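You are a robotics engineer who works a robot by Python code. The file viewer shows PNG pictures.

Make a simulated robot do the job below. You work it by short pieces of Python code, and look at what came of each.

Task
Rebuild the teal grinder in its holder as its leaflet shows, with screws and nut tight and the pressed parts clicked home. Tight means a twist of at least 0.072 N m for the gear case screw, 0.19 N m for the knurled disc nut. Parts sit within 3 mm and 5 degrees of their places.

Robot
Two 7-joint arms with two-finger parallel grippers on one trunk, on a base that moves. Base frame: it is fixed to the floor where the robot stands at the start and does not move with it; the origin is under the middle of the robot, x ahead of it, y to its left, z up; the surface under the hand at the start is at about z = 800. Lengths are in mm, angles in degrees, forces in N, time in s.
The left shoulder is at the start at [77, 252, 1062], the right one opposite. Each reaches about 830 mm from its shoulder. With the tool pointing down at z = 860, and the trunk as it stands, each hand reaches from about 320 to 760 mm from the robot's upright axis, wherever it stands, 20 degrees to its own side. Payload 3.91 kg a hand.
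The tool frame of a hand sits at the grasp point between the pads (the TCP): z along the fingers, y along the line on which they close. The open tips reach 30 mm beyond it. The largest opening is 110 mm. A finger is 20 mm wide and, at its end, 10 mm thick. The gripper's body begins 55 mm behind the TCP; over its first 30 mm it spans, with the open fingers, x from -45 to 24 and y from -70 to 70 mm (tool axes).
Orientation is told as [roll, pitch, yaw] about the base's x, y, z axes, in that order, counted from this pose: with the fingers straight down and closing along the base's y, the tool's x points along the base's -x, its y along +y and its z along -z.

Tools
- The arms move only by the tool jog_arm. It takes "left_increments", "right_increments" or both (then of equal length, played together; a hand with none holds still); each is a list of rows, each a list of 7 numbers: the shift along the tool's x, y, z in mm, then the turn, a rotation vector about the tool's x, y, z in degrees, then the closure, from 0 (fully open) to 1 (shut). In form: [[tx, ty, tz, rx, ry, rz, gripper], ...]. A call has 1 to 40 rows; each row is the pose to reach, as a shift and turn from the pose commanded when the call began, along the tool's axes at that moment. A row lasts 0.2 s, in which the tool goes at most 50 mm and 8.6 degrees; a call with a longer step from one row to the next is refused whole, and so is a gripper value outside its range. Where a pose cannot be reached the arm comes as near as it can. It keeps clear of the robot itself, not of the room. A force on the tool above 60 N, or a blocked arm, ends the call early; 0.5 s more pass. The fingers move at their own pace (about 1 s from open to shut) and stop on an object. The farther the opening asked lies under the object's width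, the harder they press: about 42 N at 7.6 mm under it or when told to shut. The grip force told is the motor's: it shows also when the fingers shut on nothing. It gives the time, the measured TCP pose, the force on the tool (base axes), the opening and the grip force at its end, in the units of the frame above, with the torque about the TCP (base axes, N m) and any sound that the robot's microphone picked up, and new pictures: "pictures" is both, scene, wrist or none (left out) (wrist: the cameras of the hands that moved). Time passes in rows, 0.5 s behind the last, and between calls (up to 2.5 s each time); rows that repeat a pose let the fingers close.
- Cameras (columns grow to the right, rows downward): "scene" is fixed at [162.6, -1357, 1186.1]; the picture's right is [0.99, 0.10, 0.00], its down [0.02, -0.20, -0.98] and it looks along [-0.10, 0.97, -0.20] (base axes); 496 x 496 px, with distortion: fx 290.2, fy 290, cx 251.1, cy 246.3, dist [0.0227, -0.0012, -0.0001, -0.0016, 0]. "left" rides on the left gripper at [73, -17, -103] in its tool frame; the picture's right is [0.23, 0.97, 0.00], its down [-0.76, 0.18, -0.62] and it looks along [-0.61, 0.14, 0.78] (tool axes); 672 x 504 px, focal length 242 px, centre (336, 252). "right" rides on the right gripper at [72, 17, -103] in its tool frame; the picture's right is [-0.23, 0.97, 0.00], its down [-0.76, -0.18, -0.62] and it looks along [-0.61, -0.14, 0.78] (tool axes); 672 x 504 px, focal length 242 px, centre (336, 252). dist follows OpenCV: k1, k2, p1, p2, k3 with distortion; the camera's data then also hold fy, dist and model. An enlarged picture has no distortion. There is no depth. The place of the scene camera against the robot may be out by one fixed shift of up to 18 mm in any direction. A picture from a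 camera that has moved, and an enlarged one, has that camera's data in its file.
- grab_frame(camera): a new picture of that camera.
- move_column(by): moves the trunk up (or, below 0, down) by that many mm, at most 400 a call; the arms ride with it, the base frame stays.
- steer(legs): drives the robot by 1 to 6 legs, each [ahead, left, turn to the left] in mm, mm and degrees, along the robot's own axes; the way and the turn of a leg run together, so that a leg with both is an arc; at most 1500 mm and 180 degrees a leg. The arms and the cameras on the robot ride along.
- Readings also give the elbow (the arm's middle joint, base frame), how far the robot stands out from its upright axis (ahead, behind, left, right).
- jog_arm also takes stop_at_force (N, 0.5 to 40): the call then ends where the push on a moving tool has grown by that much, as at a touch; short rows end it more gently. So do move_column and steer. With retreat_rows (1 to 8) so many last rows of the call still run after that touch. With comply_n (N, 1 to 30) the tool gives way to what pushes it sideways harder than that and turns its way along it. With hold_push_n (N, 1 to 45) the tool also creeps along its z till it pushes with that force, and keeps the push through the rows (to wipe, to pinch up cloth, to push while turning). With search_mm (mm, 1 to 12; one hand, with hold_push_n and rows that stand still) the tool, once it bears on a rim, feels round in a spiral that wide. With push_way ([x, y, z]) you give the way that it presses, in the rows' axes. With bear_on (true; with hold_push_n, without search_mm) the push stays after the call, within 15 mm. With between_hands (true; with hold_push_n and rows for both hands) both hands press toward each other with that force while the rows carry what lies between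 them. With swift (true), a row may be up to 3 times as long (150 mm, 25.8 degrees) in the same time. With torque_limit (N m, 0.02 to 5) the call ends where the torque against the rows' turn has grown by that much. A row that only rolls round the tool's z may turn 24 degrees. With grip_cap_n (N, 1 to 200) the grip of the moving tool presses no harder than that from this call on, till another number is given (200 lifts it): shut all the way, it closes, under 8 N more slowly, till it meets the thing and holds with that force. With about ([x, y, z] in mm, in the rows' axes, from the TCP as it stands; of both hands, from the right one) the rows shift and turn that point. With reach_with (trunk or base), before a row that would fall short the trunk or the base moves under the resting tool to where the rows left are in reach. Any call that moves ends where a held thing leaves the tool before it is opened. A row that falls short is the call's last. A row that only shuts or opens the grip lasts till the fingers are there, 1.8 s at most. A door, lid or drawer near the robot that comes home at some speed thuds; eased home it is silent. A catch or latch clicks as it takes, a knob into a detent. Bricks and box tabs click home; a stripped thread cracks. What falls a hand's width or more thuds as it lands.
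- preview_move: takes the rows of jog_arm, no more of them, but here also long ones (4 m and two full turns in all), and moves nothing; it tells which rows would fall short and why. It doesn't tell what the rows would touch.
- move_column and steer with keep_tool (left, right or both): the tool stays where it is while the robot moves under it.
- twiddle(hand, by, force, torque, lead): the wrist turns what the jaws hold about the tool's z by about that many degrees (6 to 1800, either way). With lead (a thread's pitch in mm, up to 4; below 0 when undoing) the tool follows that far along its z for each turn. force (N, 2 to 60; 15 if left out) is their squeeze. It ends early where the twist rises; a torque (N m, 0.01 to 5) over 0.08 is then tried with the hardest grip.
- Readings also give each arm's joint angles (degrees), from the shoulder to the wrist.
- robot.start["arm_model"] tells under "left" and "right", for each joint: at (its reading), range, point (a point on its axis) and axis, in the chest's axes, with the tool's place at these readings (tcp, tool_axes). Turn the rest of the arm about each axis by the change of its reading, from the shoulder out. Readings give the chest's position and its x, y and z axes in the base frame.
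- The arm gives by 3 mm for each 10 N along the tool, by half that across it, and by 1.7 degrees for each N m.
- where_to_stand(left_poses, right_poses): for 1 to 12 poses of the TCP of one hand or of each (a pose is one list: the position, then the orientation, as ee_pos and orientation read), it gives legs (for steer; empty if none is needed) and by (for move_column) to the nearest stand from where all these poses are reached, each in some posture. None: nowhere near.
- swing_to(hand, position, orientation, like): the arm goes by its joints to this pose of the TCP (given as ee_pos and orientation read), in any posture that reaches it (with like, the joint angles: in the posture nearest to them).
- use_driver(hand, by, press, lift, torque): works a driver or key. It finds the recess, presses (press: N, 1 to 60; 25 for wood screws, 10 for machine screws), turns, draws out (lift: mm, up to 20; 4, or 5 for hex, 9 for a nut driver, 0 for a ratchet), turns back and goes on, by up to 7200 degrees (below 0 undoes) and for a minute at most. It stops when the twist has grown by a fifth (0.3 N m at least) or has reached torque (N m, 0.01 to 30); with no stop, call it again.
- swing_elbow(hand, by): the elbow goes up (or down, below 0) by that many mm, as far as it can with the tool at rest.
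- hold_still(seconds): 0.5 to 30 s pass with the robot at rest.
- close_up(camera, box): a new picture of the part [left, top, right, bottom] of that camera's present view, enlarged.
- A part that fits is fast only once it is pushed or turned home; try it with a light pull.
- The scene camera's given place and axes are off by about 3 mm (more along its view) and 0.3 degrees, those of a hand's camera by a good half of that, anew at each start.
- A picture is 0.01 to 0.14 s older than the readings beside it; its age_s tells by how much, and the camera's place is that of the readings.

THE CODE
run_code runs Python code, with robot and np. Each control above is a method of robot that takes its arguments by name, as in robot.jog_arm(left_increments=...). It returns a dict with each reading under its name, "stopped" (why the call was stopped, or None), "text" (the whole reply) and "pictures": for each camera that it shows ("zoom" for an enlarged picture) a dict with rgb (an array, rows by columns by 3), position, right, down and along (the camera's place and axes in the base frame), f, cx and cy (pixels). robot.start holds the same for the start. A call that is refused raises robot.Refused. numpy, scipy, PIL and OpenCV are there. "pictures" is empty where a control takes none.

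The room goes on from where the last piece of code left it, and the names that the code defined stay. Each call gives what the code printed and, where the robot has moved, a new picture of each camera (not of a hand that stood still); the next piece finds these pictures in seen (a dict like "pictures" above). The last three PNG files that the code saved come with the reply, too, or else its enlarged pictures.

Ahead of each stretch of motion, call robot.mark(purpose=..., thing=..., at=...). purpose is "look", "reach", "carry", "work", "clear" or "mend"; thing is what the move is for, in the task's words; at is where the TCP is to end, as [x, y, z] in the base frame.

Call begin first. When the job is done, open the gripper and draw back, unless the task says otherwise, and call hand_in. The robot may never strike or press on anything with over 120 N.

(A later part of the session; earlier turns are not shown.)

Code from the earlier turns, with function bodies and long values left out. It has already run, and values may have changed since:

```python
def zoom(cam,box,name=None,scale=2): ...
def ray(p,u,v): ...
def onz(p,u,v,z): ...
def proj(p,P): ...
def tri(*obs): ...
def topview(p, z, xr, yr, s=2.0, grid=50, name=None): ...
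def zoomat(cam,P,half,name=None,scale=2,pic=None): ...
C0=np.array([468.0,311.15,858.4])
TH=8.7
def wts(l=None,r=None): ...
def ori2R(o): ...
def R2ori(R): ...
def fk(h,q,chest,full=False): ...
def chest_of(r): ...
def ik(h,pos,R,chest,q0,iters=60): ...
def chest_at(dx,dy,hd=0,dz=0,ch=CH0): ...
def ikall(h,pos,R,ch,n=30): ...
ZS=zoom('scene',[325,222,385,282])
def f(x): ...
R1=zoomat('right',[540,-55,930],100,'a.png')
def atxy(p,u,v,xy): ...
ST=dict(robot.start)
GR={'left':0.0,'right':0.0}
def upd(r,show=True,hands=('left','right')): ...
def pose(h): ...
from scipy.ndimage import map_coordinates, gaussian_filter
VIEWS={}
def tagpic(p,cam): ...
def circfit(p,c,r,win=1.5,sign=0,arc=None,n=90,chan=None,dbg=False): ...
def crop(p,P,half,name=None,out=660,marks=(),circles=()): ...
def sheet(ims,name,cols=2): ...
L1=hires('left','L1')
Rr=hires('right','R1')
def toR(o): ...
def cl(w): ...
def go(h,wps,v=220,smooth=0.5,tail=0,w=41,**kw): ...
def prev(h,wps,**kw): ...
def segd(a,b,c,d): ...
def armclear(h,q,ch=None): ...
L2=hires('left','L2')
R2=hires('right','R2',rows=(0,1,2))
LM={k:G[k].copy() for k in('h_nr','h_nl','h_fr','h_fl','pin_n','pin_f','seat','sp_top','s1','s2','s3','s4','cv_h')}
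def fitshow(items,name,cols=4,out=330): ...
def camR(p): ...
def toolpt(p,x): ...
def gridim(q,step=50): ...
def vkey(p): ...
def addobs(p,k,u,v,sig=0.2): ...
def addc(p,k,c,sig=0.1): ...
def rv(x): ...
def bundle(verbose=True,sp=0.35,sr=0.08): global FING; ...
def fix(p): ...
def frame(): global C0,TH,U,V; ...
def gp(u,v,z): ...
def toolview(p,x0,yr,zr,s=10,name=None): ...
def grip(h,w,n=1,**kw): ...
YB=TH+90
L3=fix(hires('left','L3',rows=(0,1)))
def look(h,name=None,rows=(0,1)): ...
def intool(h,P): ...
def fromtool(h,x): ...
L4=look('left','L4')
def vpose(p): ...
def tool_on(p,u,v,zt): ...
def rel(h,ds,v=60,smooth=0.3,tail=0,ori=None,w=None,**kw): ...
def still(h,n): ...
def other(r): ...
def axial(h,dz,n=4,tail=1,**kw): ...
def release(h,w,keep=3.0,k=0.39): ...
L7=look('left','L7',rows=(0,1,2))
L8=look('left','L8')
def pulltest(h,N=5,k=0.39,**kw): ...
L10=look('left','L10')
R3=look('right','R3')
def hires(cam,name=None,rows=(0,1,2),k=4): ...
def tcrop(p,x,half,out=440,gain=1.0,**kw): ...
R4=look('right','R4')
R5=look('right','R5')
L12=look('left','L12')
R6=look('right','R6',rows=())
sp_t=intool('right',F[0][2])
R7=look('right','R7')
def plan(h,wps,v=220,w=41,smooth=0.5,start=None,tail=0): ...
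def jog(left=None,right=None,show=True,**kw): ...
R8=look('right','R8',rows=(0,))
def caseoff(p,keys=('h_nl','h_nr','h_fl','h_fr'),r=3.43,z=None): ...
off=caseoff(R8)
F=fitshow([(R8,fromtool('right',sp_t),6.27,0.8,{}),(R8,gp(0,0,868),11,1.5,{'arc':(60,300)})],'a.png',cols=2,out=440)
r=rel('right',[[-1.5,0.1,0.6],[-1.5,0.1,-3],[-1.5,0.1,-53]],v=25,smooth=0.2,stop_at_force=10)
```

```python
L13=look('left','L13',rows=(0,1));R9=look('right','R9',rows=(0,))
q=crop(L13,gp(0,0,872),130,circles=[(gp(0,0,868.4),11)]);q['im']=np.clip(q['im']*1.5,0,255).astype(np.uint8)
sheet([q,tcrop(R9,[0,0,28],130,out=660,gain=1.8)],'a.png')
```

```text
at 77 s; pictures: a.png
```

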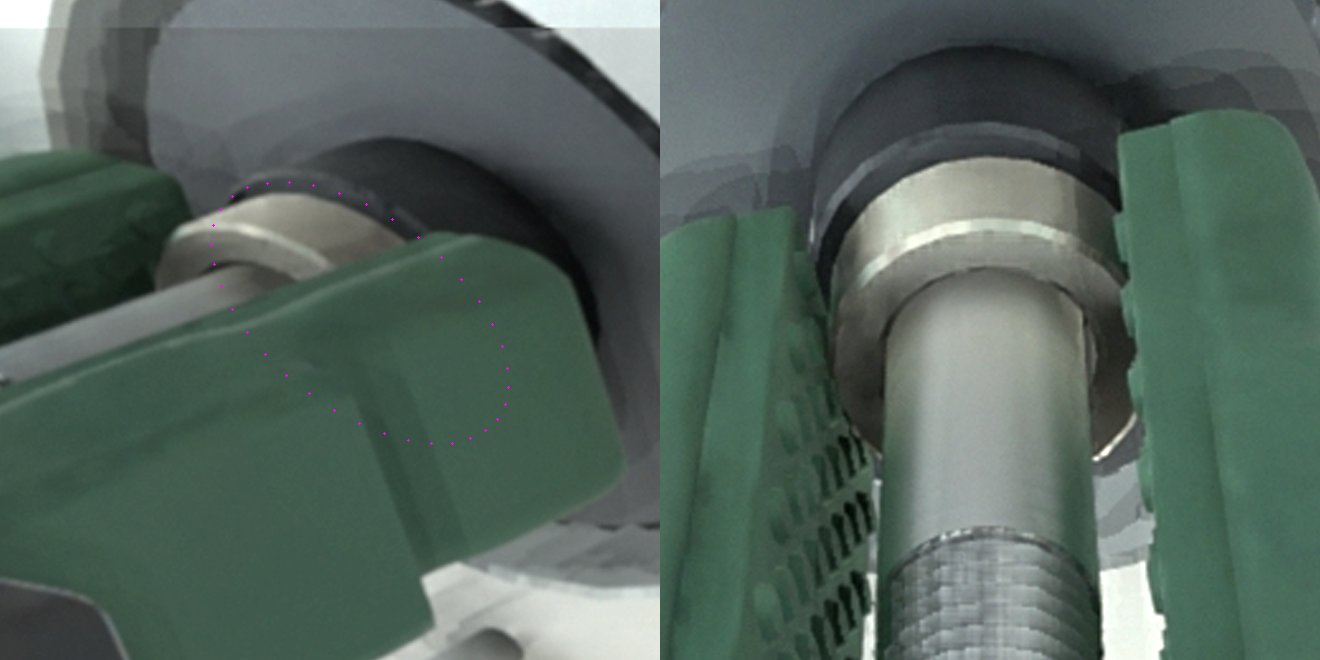

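```python
r=axial('right',5,n=3,tail=1)
```

```text
t=78.0 stopped=None
 right [466.7, 309.9, 901.9] [0.1, -0.1, 0.2] F=[-0.6, -1.4, 12.4] T=[-0.03, -0.08, -0.02] w=18.4 gf=41.5 q=[112, -5, -98, 97, 86, -83, 102]
  right joints allow a turn about the tool's z of: [70.0, -270.0]
[]
at 78 s; pictures: scene
```

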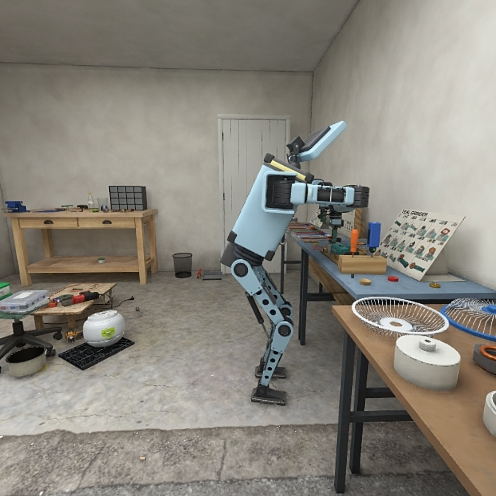

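```python
bundle(False);frame()
for p in VIEWS.values(): fix(p)
L12['tcp']=L10['tcp'];fix(L12)
def planez(p,q,c,half,zs,s=4):
    out=[]
    for z in zs:
        a=topview(p,z,(c[0]-half,c[0]+half),(c[1]-half,c[1]+half),s,0).astype(np.float32).mean(-1);b=topview(q,z,(c[0]-half,c[0]+half),(c[1]-half,c[1]+half),s,0).astype(np.float32).mean(-1)
        a=gaussian_filter(a,1.5)-gaussian_filter(a,12);b=gaussian_filter(b,1.5)-gaussian_filter(b,12)
        out.append(np.corrcoef(a.ravel(),b.ravel())[0,1])
    i=int(np.argmax(out));return zs[i],round(out[i],2)
zs=np.arange(795,805,.25)
for p,q,c in((L10,R7,(470,450)),(L10,R4,(480,410)),(L10,L4,(500,400)),(L2,L8,(570,250)),(L7,L8,(570,280)),(R2,R3,(590,-200)),(R3,R5,(585,-225)),(Rr,L3,(640,110)),(L3,L2,(640,120))):
    print(c,planez(p,q,c,18,zs))
t,R=vpose(R6);cs=[(t+R@np.array([0.56,0.14,z]),r) for z,r in((23.95,6.27),(23.95,10),(31,6.27),(33,6.27))]
t,R=vpose(R9);cs2=[(t+R@np.array([0.3,0.14,z]),r) for z,r in((23.95,10),(30.5,10),(32.5,10))]
sheet([tcrop(R6,[0,0,27],110,out=660,gain=1.2,circles=cs),tcrop(R9,[0,0,28],110,out=660,gain=1.8,circles=cs2)],'a.png')
```

```text
[466.42 309.4  860.73] 8.45
(470, 450) (np.float64(798.25), np.float64(0.54))
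(480, 410) (np.float64(799.0), np.float64(0.11))
(500, 400) (np.float64(796.75), np.float64(0.11))
(570, 250) (np.float64(798.5), np.float64(0.11))
(570, 280) (np.float64(798.75), np.float64(0.94))
(590, -200) (np.float64(802.25), np.float64(0.22))
(585, -225) (np.float64(804.75), np.float64(0.04))
(640, 110) (np.float64(799.5), np.float64(0.56))
(640, 120) (np.float64(798.25), np.float64(0.47))
at 78 s; pictures: a.png
```

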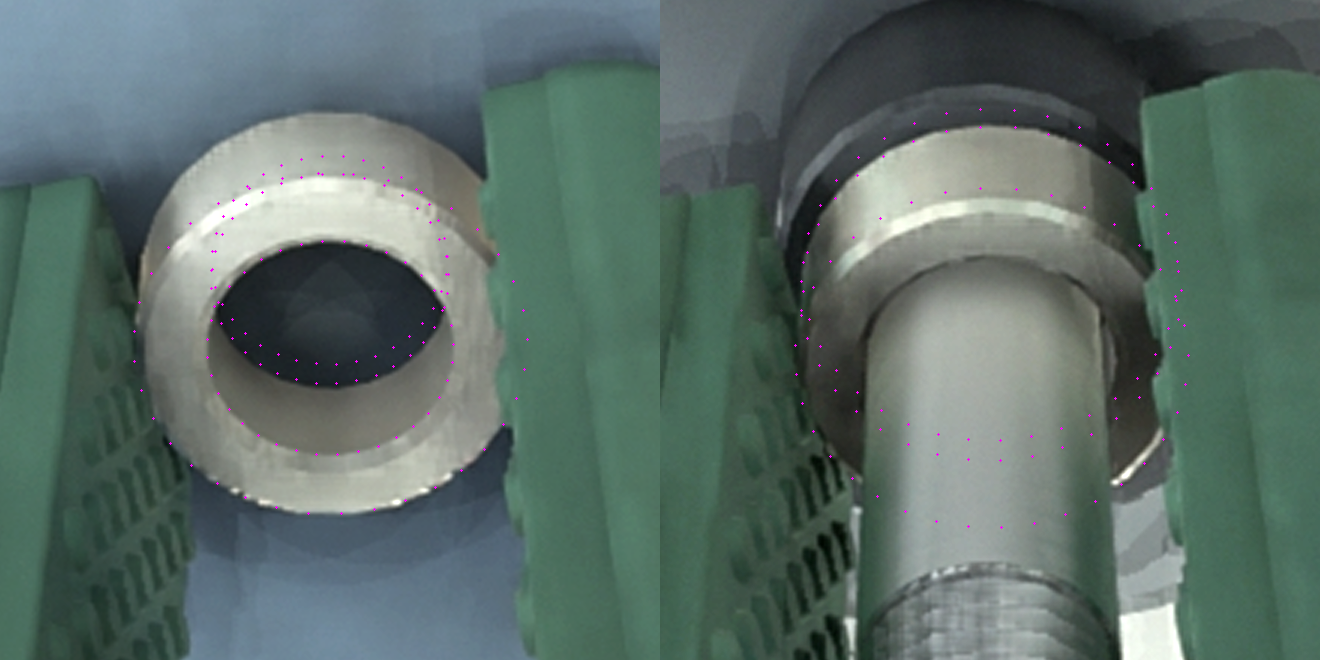

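```python
robot.mark(purpose='clear',thing='spacer',at=[466.7,309.9,902])
release('right',32,keep=1.0)
R10=look('right','R10',rows=(0,));L14=look('left','L14',rows=(0,1))
q=crop(L14,gp(0,0,872),130);q['im']=np.clip(q['im']*1.5,0,255).astype(np.uint8)
sheet([q,tcrop(R10,[0,0,28],130,out=660,gain=1.8)],'a.png')
toolview(R9,10,(-35,35),(-5,45),12,'b.png');
```

```text
t=79.3 stopped=None
 right [466.8, 309.9, 902.0] [0.1, -0.1, 0.2] F=[0.8, 0.8, -0.6] T=[-0.01, -0.01, -0.04] w=32.6 gf=0.0 q=[112, -5, -98, 97, 86, -83, 102]
  right joints allow a turn about the tool's z of: [70.0, -270.0]
[]
at 79 s; pictures: scene, right, a.png, b.png
```

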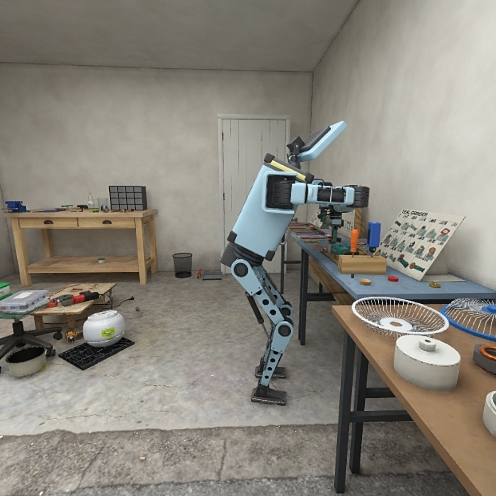

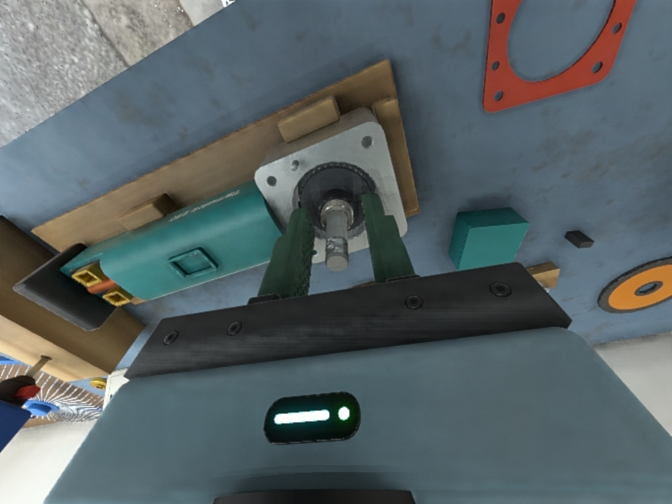

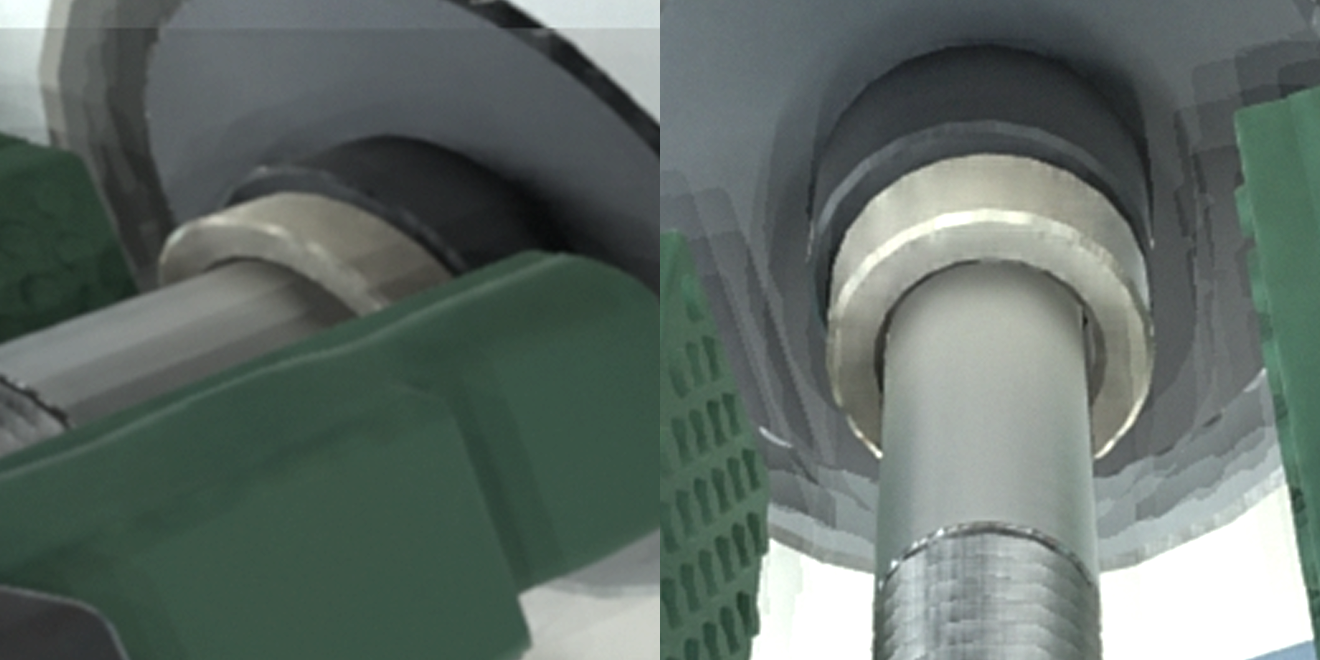

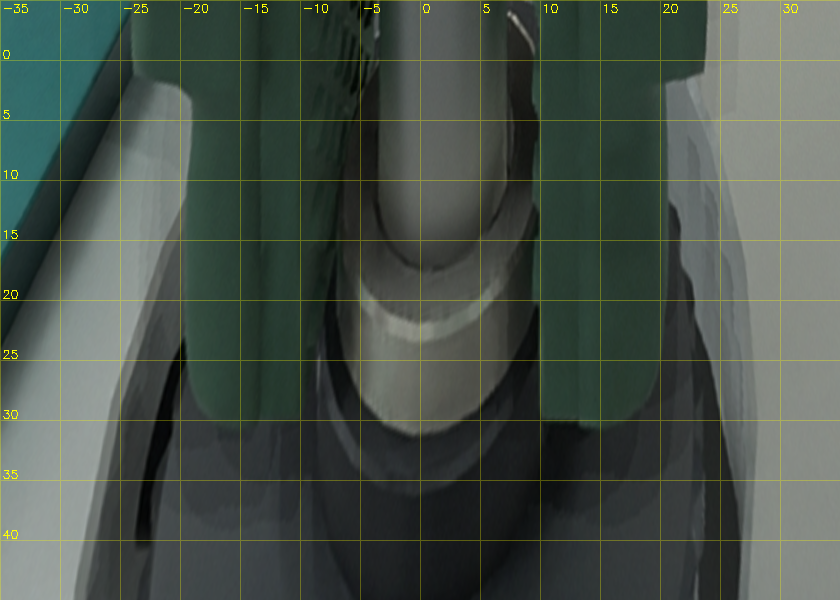

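```python
ZT=798.7
topview(L10,ZT+1.5,(355,460),(412,517),8,10,'a.png')
topview(L1,ZT+7,(690,815),(400,525),7,10,'b.png')
sheet([crop(Rr,[573,-45,980],260),crop(R1,[573,-45,940],330)],'c.png')
```

```text
at 79 s; pictures: a.png, b.png, c.png
```

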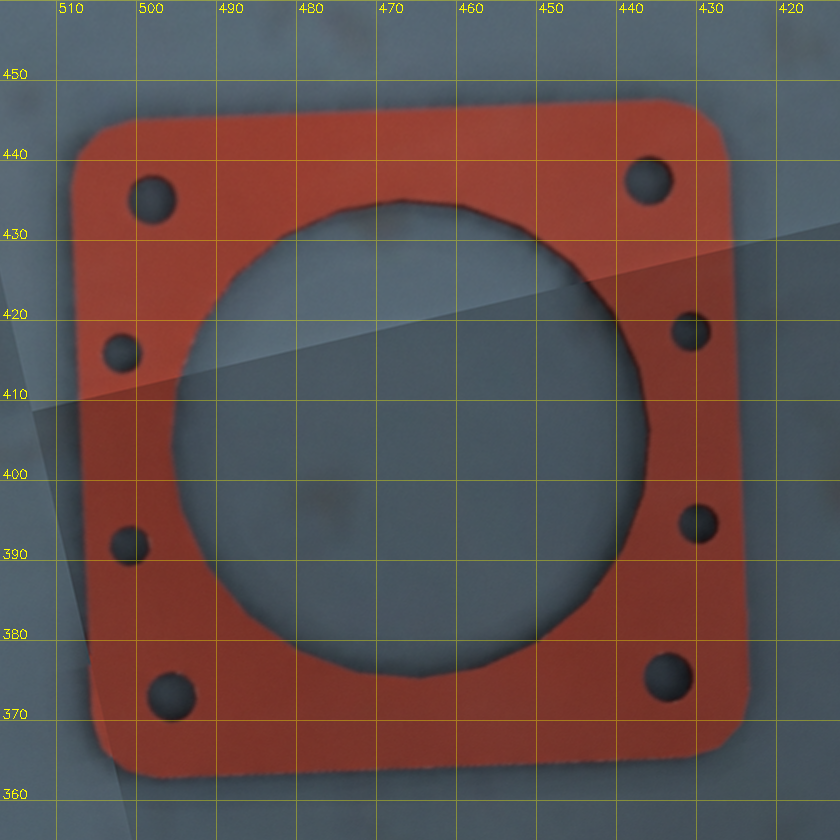

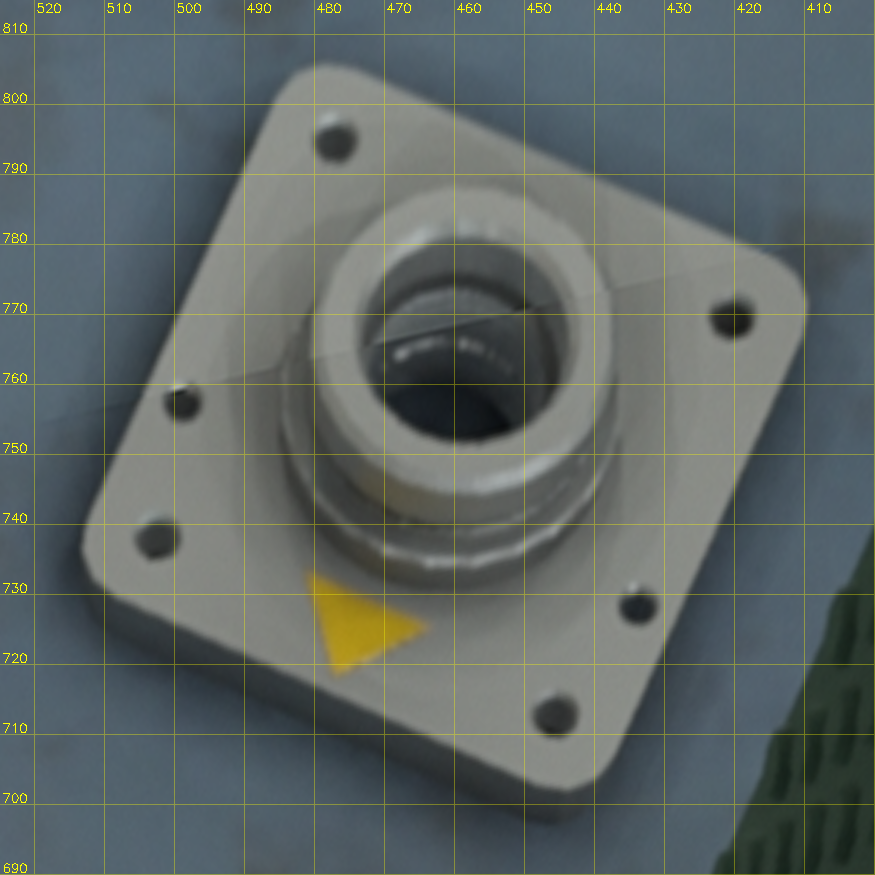

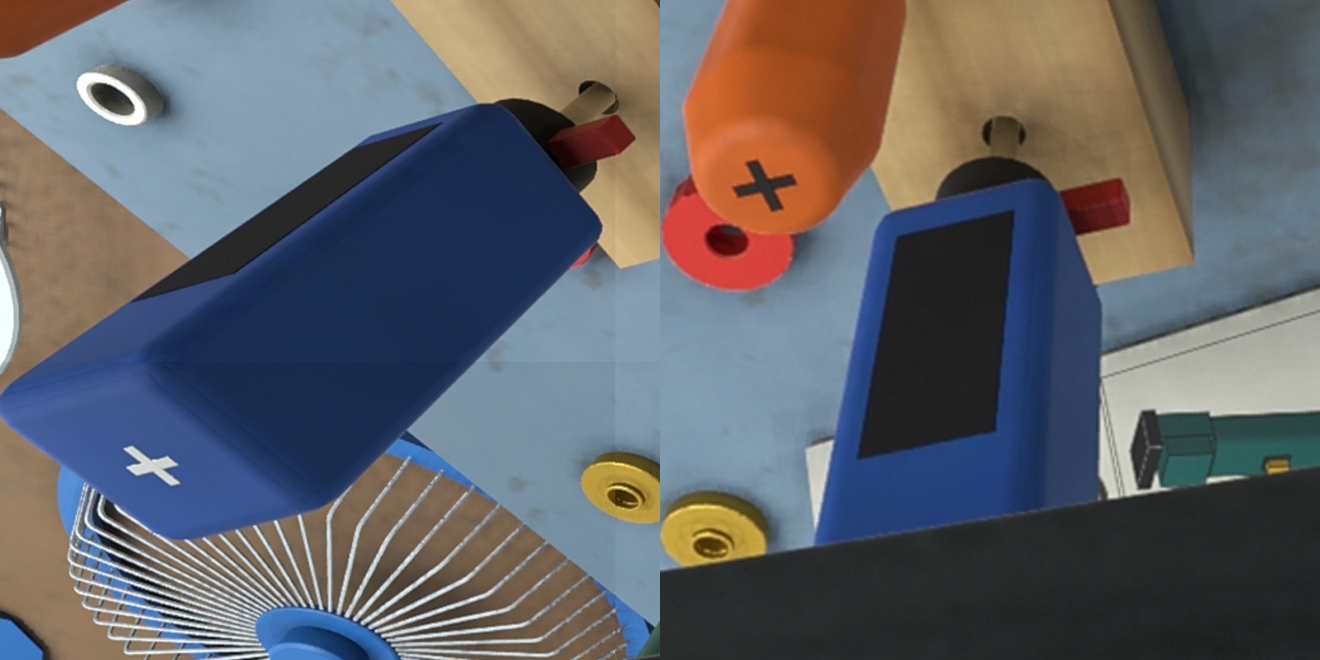

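```python
fix(R1)
ZS2=dict(ZS);ZS2['position']=ZS['position']+[-1.8,-1.9,2.3]
q=crop(Rr,[573,-45,980],260)
et,e=tri((q,150.5,467.5),(ZS2,820/2,7/2));print(et,e)
print(tri((q,598,99),(R1,783,455)))
topview(Rr,et[2],(535,610),(-85,-10),8,10,'a.png')
prev('left',[([405.2,465.8,880],2.25,100),([405.2,465.8,828],2.25,100,80)])
```

```text
[ 571.1   -44.4  1025.76] [0.14, 0.14]
(array([571.88, -46.8 , 869.04]), [0.34, 0.34])
left hand would fall short: row 2, 3, 4, 5, 6 (row 2: joint 4 at its end (1 is at the shoulder); short by 7.0 mm and 0.0 degrees; another posture of the arm reaches the last pose; with reach_with the robot looks for a place from which the rows are in reach)
at 79 s; pictures: scene, a.png
```

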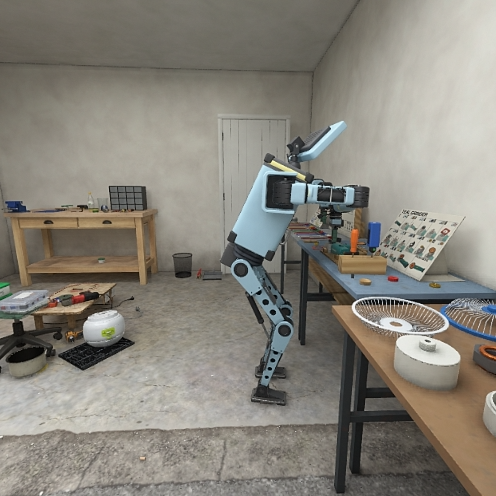

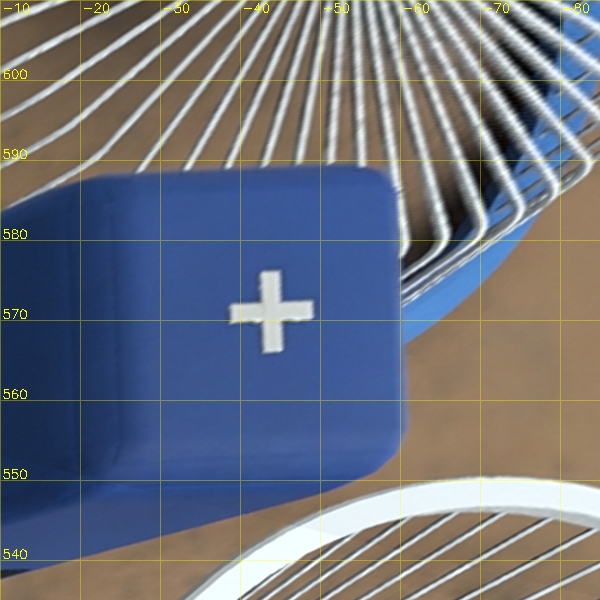

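```python
ch=chest_of(ST)
for h,P in(('right',[405.2,465.8,828,0,0,2]),('right',[405.2,465.8,960,0,0,2]),('right',[466,309,890,0,0,98]),('left',[754,462,830,0,0,66]),('left',[754,462,830,0,0,-24]),('left',[754,462,900,0,0,66]),('left',[466,309,900,0,0,188]),('left',[466,309,900,0,0,8])):
    q,e,m,el=ik(h,P[:3],ori2R(P[3:]),ch,ST[h+'_joint angles']);print(h,P,q.round(),round(e),round(m),el.round())
for dx,dz in((0,0),(-20,0),(-40,0),(0,40)):
    c2=(ch[0]+[dx,0,dz],ch[1]);print(dx,dz,[ (round(e),round(m,1)) for q,e,m,el in[ik('left',[405.2,465.8,z],toR(2),c2,ST['left_joint angles']) for z in(828,860,900,960)]])
```

```text
right [405.2, 465.8, 828, 0, 0, 2] [ 88. -23. -93.  64.  64. -91.  95.] 130 0 [ 437.  105. 1017.]
right [405.2, 465.8, 960, 0, 0, 2] [116. -23. -91.  70.  91. -89. 101.] 124 0 [ 470.  105. 1158.]
right [466, 309, 890, 0, 0, 98] [110.  -5. -98.  97.  84. -83.   5.] 0 18 [ 503.    5. 1119.]
left [754, 462, 830, 0, 0, 66] [104.  28. -93.  56. -94.  77. -85.] 0 38 [ 478.  581. 1089.]
left [754, 462, 830, 0, 0, -24] [ 105.   28.  -95.   56.  -92.   76. -172.] 9 0 [ 479.  581. 1094.]
left [754, 462, 900, 0, 0, 66] [111.  30. -94.  61. -90.  83. -83.] 0 32 [ 478.  594. 1129.]
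left [466, 309, 900, 0, 0, 188] [ 131.   29. -119.  129.  -93.   65. -172.] 247 0 [ 474.  587. 1223.]
left [466, 309, 900, 0, 0, 8] [ 113.   34. -101.  129.  -99.   82.  -76.] 0 15 [ 468.  614. 1137.]
0 0 [(0, np.float64(1.9)), (8, np.float64(0.0)), (31, np.float64(0.0)), (44, np.float64(0.0))]
-20 0 [(0, np.float64(5.4)), (0, np.float64(2.7)), (0, np.float64(0.2)), (11, np.float64(0.0))]
-40 0 [(0, np.float64(8.9)), (0, np.float64(6.4)), (0, np.float64(4.0)), (0, np.float64(2.6))]
0 40 [(0, np.float64(6.4)), (0, np.float64(2.8)), (8, np.float64(0.0)), (38, np.float64(0.0))]
at 79 s; pictures: none, as the robot has not moved
```

```python
p,_=pose('right')
rr=plan('right',[([p[0],p[1],975],0,36,180),([510,150,1070],50,50),([571,-44,1078],92,62)])
ll=plan('left',[([440,505,930],2.25,100,120),([424,470,865],2.25,100,120),([412,466,838],2.25,100,80)])
print(robot.preview_move(left_increments=ll)['text'],robot.preview_move(right_increments=rr)['text'])
```

```text
every row is in reach every row is in reach
at 79 s; pictures: scene
```

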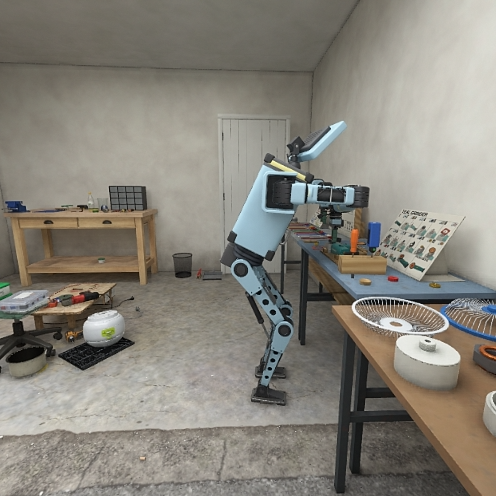

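```python
robot.mark(purpose='reach',thing='gasket',at=[412,466,829])
ll=[[0,0,0,0,0,0,GR['left']]]*5+ll
jog(left=ll,right=rr)
L15=look('left','L15');R11=look('right','R11')
def gasket_fit(p,c,th,z,show=None):
    # holes in the gasket's own axes; a along the sides with the small holes
    a=np.array([np.cos(np.radians(th)),np.sin(np.radians(th))]);b=np.array([-a[1],a[0]]);M=[];Q=[];cs=[]
    for (x,y,r) in[(31,31,3.1),(31,-31,3.1),(-31,31,3.1),(-31,-31,3.1),(12,35.5,2.5),(-12,35.5,2.5),(12,-35.5,2.5),(-12,-35.5,2.5)]:
        cc,rr_,e=circfit(p,np.r_[np.array(c[:2])+x*a+y*b,z],r,1.8,chan=[1,-0.5,-0.5])
        if abs(rr_-r)<0.25 and e<0.08: M.append((x,y));Q.append(cc[:2]);cs.append((cc,rr_))
    M=np.array(M);Q=np.array(Q);m=M[:,0]+1j*M[:,1];q=Q[:,0]+1j*Q[:,1]
    k=np.vdot(m-m.mean(),q-q.mean())/np.vdot(m-m.mean(),m-m.mean());c0=q.mean()-k*m.mean()
    print(len(m),'holes; centre',np.round([c0.real,c0.imag],2),'angle',np.degrees(np.angle(k)).round(2),'scale',abs(k).round(4),'res',np.abs(q-c0-k*m).max().round(2))
    if show: sheet([crop(p,np.r_[c0.real,c0.imag,z],480,out=900,circles=cs)],show,1)
    return np.array([c0.real,c0.imag,z]),np.degrees(np.angle(k)),abs(k)
gk=gasket_fit(L15,[405.2,465.8],2.25,800.2,'a.png')
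```

```text
t=83.1 stopped=None
 left [411.9, 465.2, 840.5] [0.0, 0.0, 2.2] F=[0.7, -0.1, 0.6] T=[0.03, -0.04, -0.01] w=100.0 gf=0.1 q=[104, 68, -107, 142, -115, 77, -100]
 right [569.6, -44.6, 1072.9] [0.3, -0.3, 92.0] F=[0.1, 0.2, 0.6] T=[-0.03, 0.03, 0.0] w=61.5 gf=0.0 q=[122, 51, -79, 112, 101, -104, -30]
  left joints allow a turn about the tool's z of: [70.0, -270.0]
  right joints allow a turn about the tool's z of: [200.0, -140.0]
8 holes; centre [406.47 465.61] angle 2.23 scale 1.0132 res 0.07
at 83 s; pictures: scene, right, left, a.png
```

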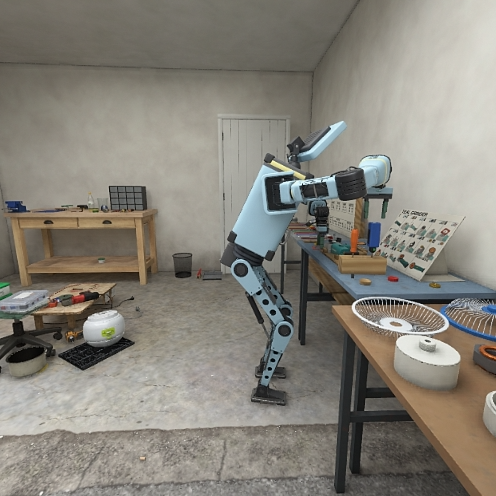

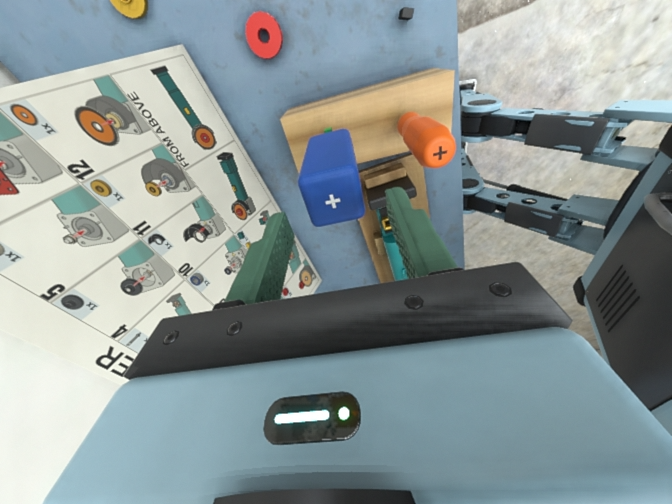

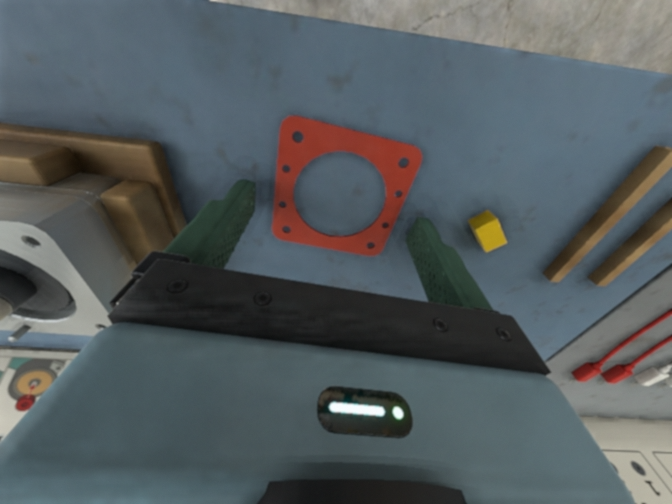

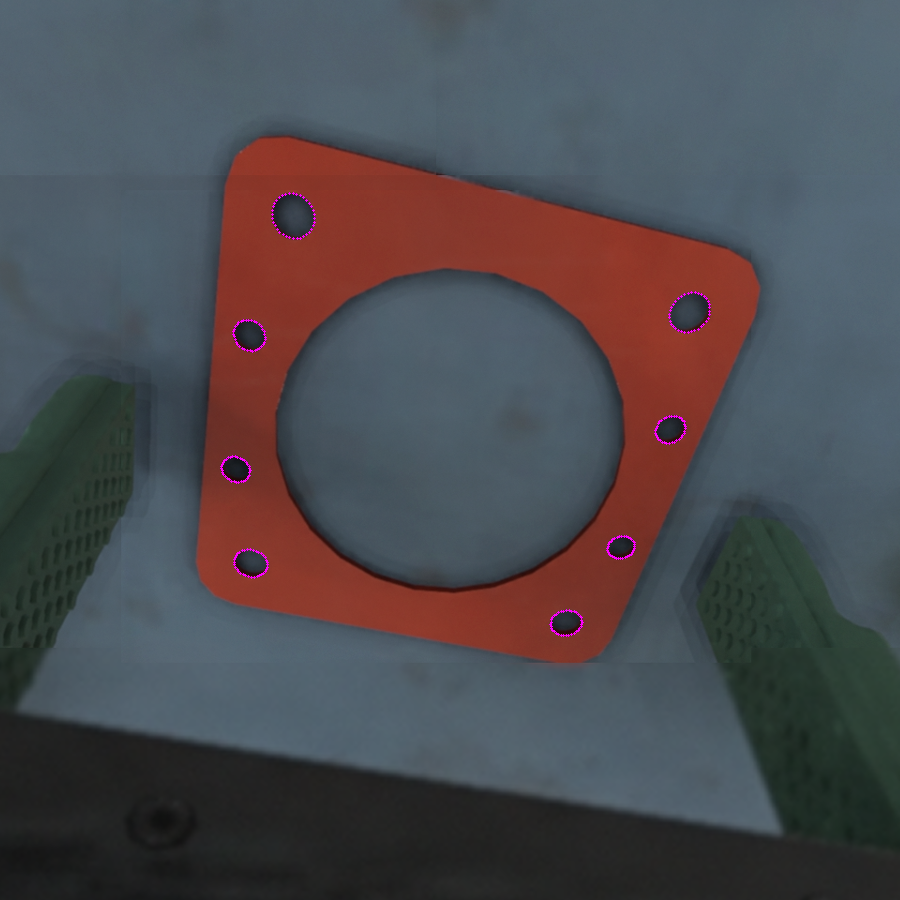

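```python
r=rel('left',[[0,0.4,-8],[0,0.4,-13]],v=12,smooth=0.2,w=90,stop_at_force=3);other(r)
```

```text
t=85.0 stopped=stopped in row 7 (left hand): the force on the tool changed by as much as was asked; the commanded pose now lies on the row's line, as far along as the tool got
 left [412.6, 465.4, 830.3] [0.0, 0.1, 2.2] F=[-0.3, 0.0, 0.2] T=[0.05, 0.0, 0.02] w=90.3 gf=0.2 q=[102, 68, -108, 141, -117, 76, -100]
  left joints allow a turn about the tool's z of: [70.0, -280.0]
  stopped in row 7 (left hand): the force on the tool changed by as much as was asked; the commanded pose now lies on the row's line, as far along as the tool got
["stopped in row 7 (left hand): the force on the tool changed by as much as was asked; the commanded pose now lies on the row's line, as far along as the tool got"]
at 85 s; pictures: scene, left
```

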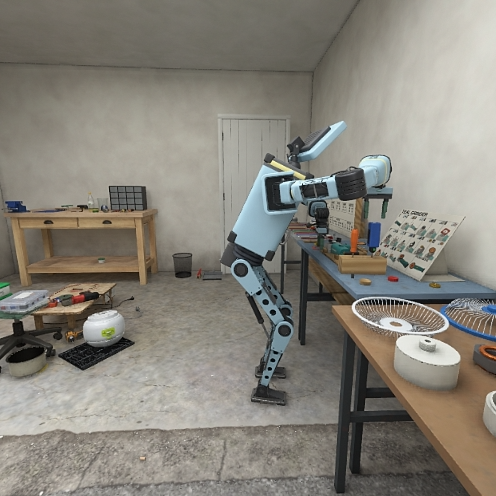

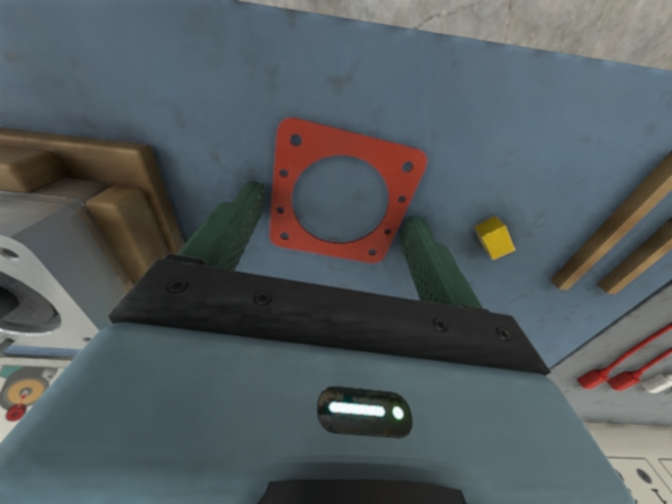

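```python
r=jog(left=[[0,0,0.3,0,0,0,GR['left']],[0,0,0.3,0,0,0,cl(70)],[0,0,0.3,0,0,0,cl(70)]],grip_cap_n=14);other(r)
L16=look('left','L16');gk=gasket_fit(L16,[405.5,465.6],2.2,802,'a.png');print(intool('left',gk[0]))
```

```text
t=86.2 stopped=None
 left [412.7, 465.5, 830.3] [0.0, 0.1, 2.2] F=[1.3, -0.2, 0.3] T=[-0.01, -0.03, 0.01] w=81.8 gf=11.4 q=[102, 68, -108, 141, -117, 76, -100]
  left_mean force: [0.22, -0.18, -0.33]
  right_mean force: [-0.22, 0.32, 0.48]
  left joints allow a turn about the tool's z of: [70.0, -280.0]
[]
8 holes; centre [405.14 465.01] angle 2.17 scale 0.9897 res 0.05
[ 7.52378073 -0.2003946  28.31317459]
at 86 s; pictures: scene, left, a.png
```

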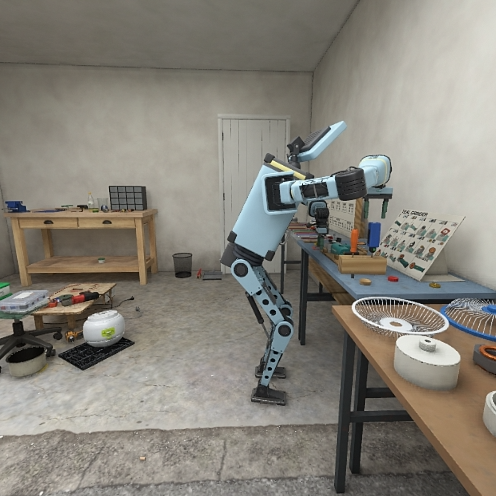

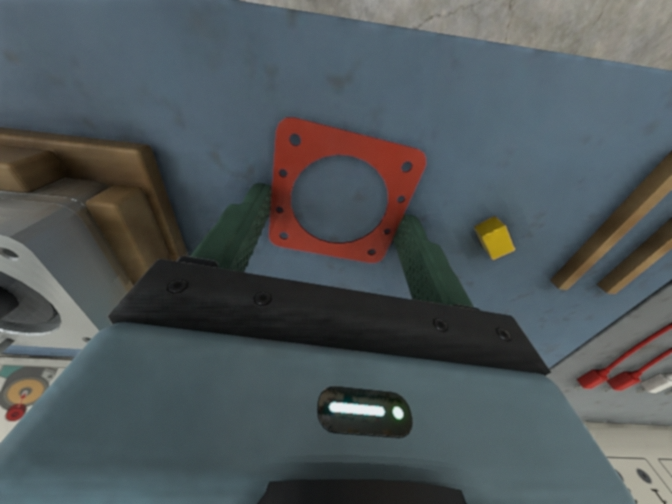

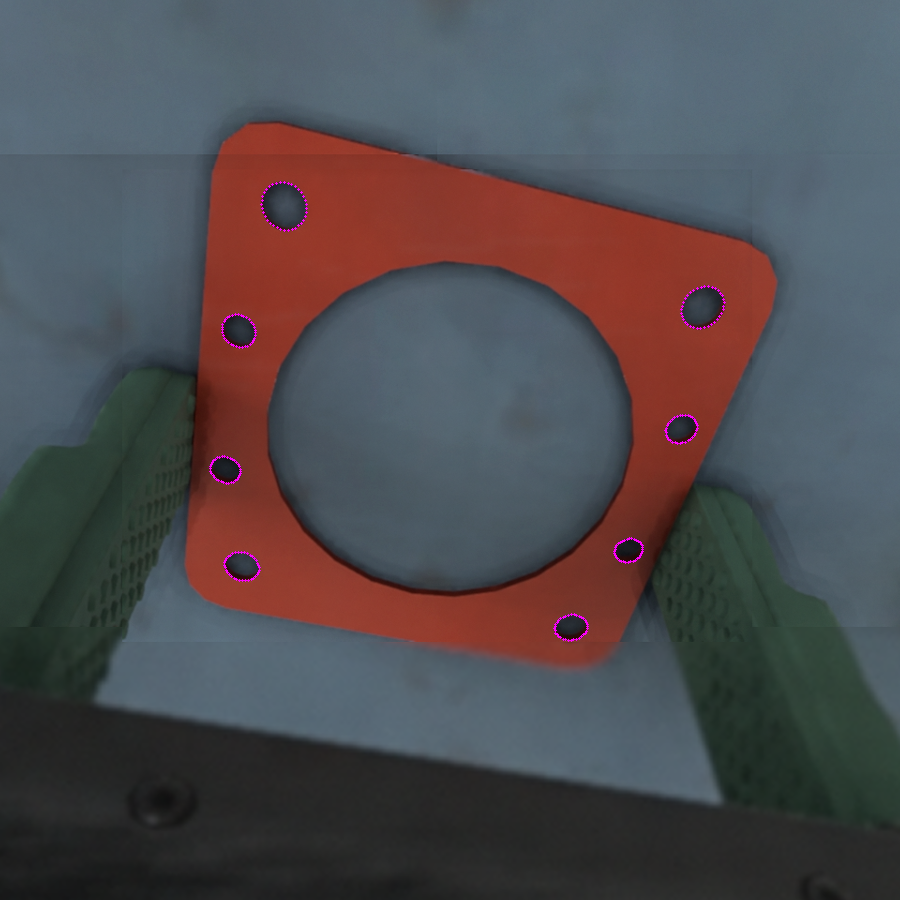

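```python
gk_t=tool_on(L16,*proj(L16,gk[0]),29.7);print(gk_t)
tgt=gp(0,0,0)-toR(YB)@np.r_[gk_t[:2],0]
YB=TH+90
robot.mark(purpose='carry',thing='gasket',at=[tgt[0],tgt[1],891])
p,_=pose('left')
wp=[([p[0]+4,p[1],845],None,None,60),([430,464,875],8,None,120),([462,440,940],40),([468,370,975],80),([tgt[0],tgt[1],975],YB),([tgt[0],tgt[1],908],YB,None,90)]
ll=plan('left',wp,v=160);print(len(ll),robot.preview_move(left_increments=ll)['text'])
```

```text
[ 6.82322083e+00 -1.89400099e-02  2.97000000e+01]
20 every row is in reach
at 86 s; pictures: scene
```

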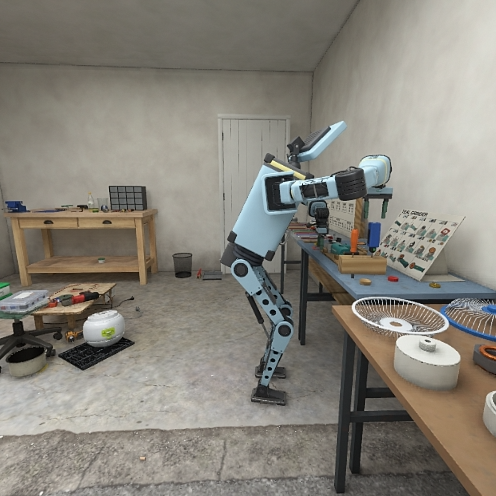

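```python
r=jog(left=ll);other(r)
L17=look('left','L17')
t,R=pose('left');c=fromtool('left',gk_t)
gk=gasket_fit(L17,c,ST['left_orientation'][2],c[2],'a.png');print(intool('left',gk[0]))
```

```text
t=90.5 stopped=None
 left [466.2, 317.1, 907.5] [0.1, 0.0, 98.7] F=[1.1, -0.3, -0.1] T=[-0.06, 0.0, 0.01] w=81.8 gf=11.5 q=[112, 36, -97, 130, -98, 85, 14]
  left joints allow a turn about the tool's z of: [180.0, -160.0]
[]
6 holes; centre [467.19 310.28] angle 98.63 scale 1.0005 res 0.12
[6.89480839e+00 6.41023910e-04 2.97000342e+01]
at 91 s; pictures: scene, left, a.png
```

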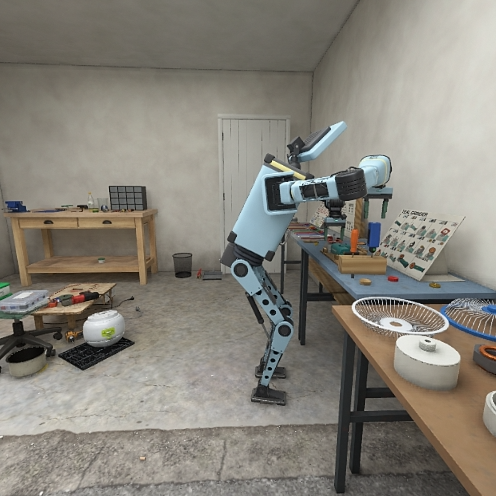

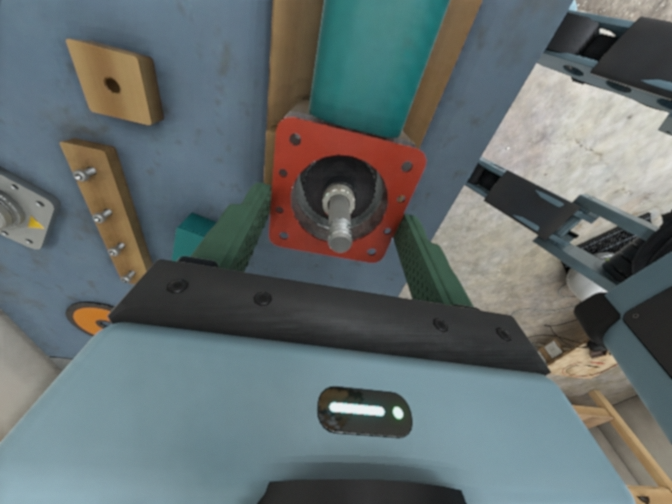

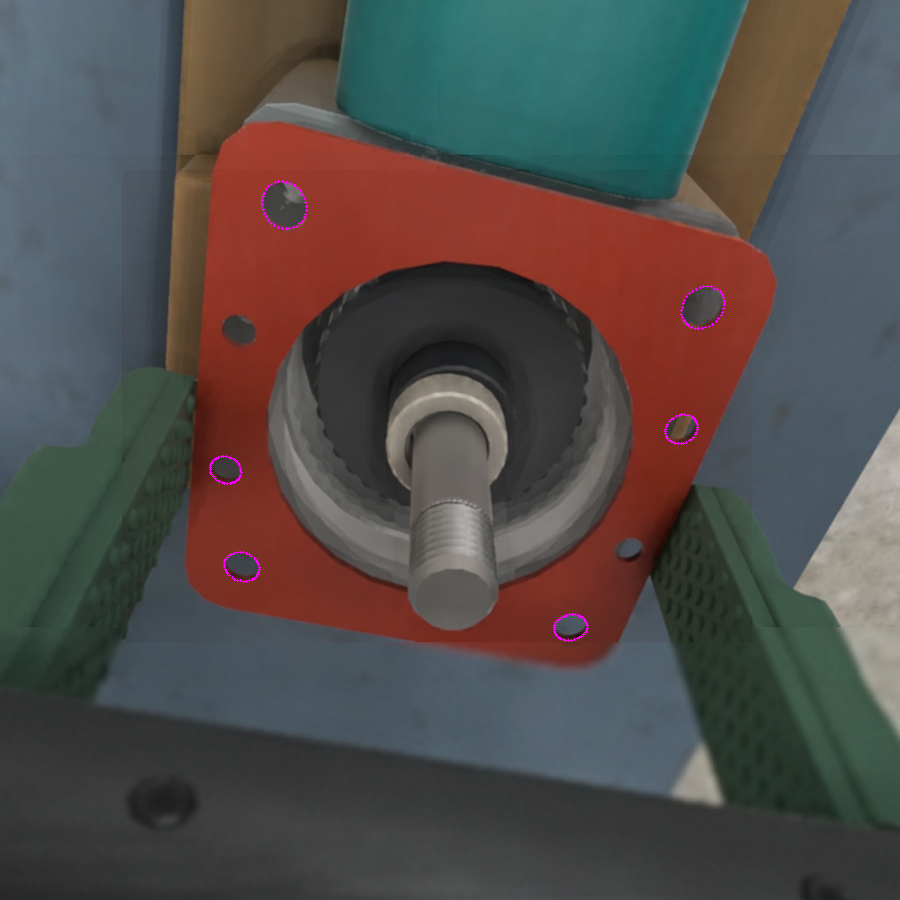

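```python
F=fitshow([(L17,gp(0,0,919),4.95,1.5,{}),(L17,gp(0,0,876.3),10,1.5,{'arc':(130,410),'sign':-1}),(L17,gp(0,0,868.3),11,1.2,{'arc':(200,350)}),(L17,'cv_h',3.1,1.5,{}),(L17,'s1',3,1.5,{}),(L17,'s3',3,1.5,{})],'a.png',cols=3)
print('gasket',gk)
```

```text
0 [466.42183089 309.40192959 919.        ] [467.27 310.14 919.  ] 4.94 0.03
1 [466.42183089 309.40192959 876.3       ] [467.42 311.03 876.3 ] 10.05 0.03
2 [466.42183089 309.40192959 868.3       ] [466.51 309.83 868.3 ] 10.26 0.05
3 cv_h [712.67 446.49 806.69] 2.81 0.1
4 s1 [657.75 389.35 824.71] 2.8 0.06
5 s3 [643.96 468.61 824.32] 2.36 0.23
gasket (array([467.19104085, 310.27658629, 877.80001218]), np.float64(98.62767180392468), np.float64(1.0005101854817833))
at 91 s; pictures: a.png
```

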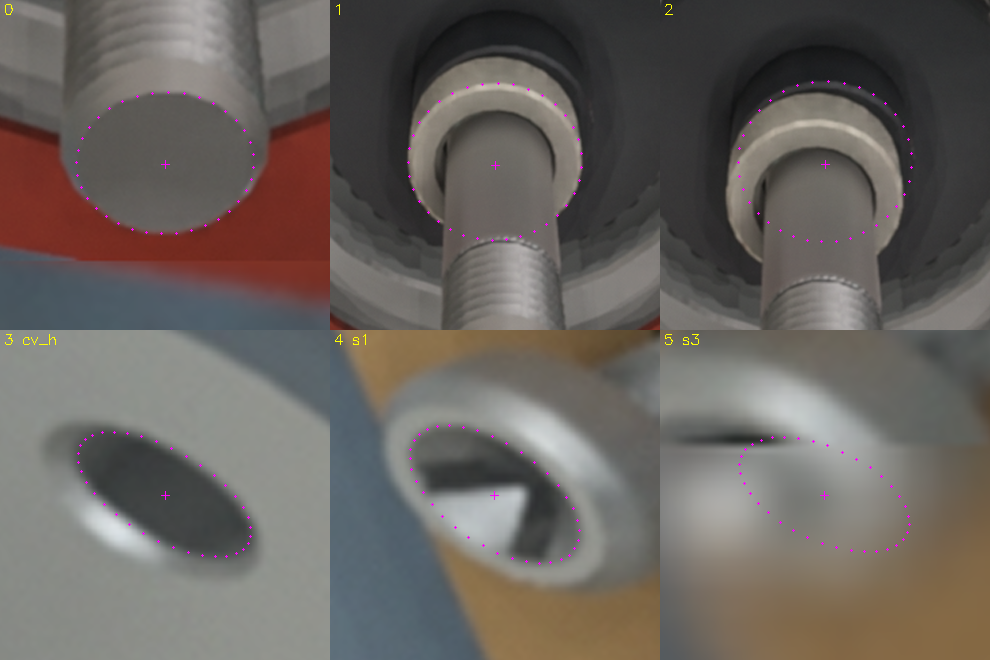

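```python
r=rel('left',[[0.05,0.1,-17]],v=15,smooth=0.3,stop_at_force=4);other(r)
L18=look('left','L18');c=fromtool('left',gk_t)
gk=gasket_fit(L18,c,ST['left_orientation'][2],c[2],'a.png')
```

```text
t=92.5 stopped=stopped in row 8 (left hand): the force on the tool changed by as much as was asked; the commanded pose now lies on the row's line, as far along as the tool got
 left [466.7, 316.3, 896.1] [0.2, 0.2, 98.5] F=[0.0, 0.3, 0.6] T=[0.03, 0.02, 0.01] w=81.8 gf=11.1 q=[110, 36, -98, 130, -100, 84, 13]
  left joints allow a turn about the tool's z of: [180.0, -160.0]
  stopped in row 8 (left hand): the force on the tool changed by as much as was asked; the commanded pose now lies on the row's line, as far along as the tool got
["stopped in row 8 (left hand): the force on the tool changed by as much as was asked; the commanded pose now lies on the row's line, as far along as the tool got"]
7 holes; centre [467.41 309.71] angle 97.86 scale 0.9927 res 1.68
at 93 s; pictures: scene, left, a.png
```

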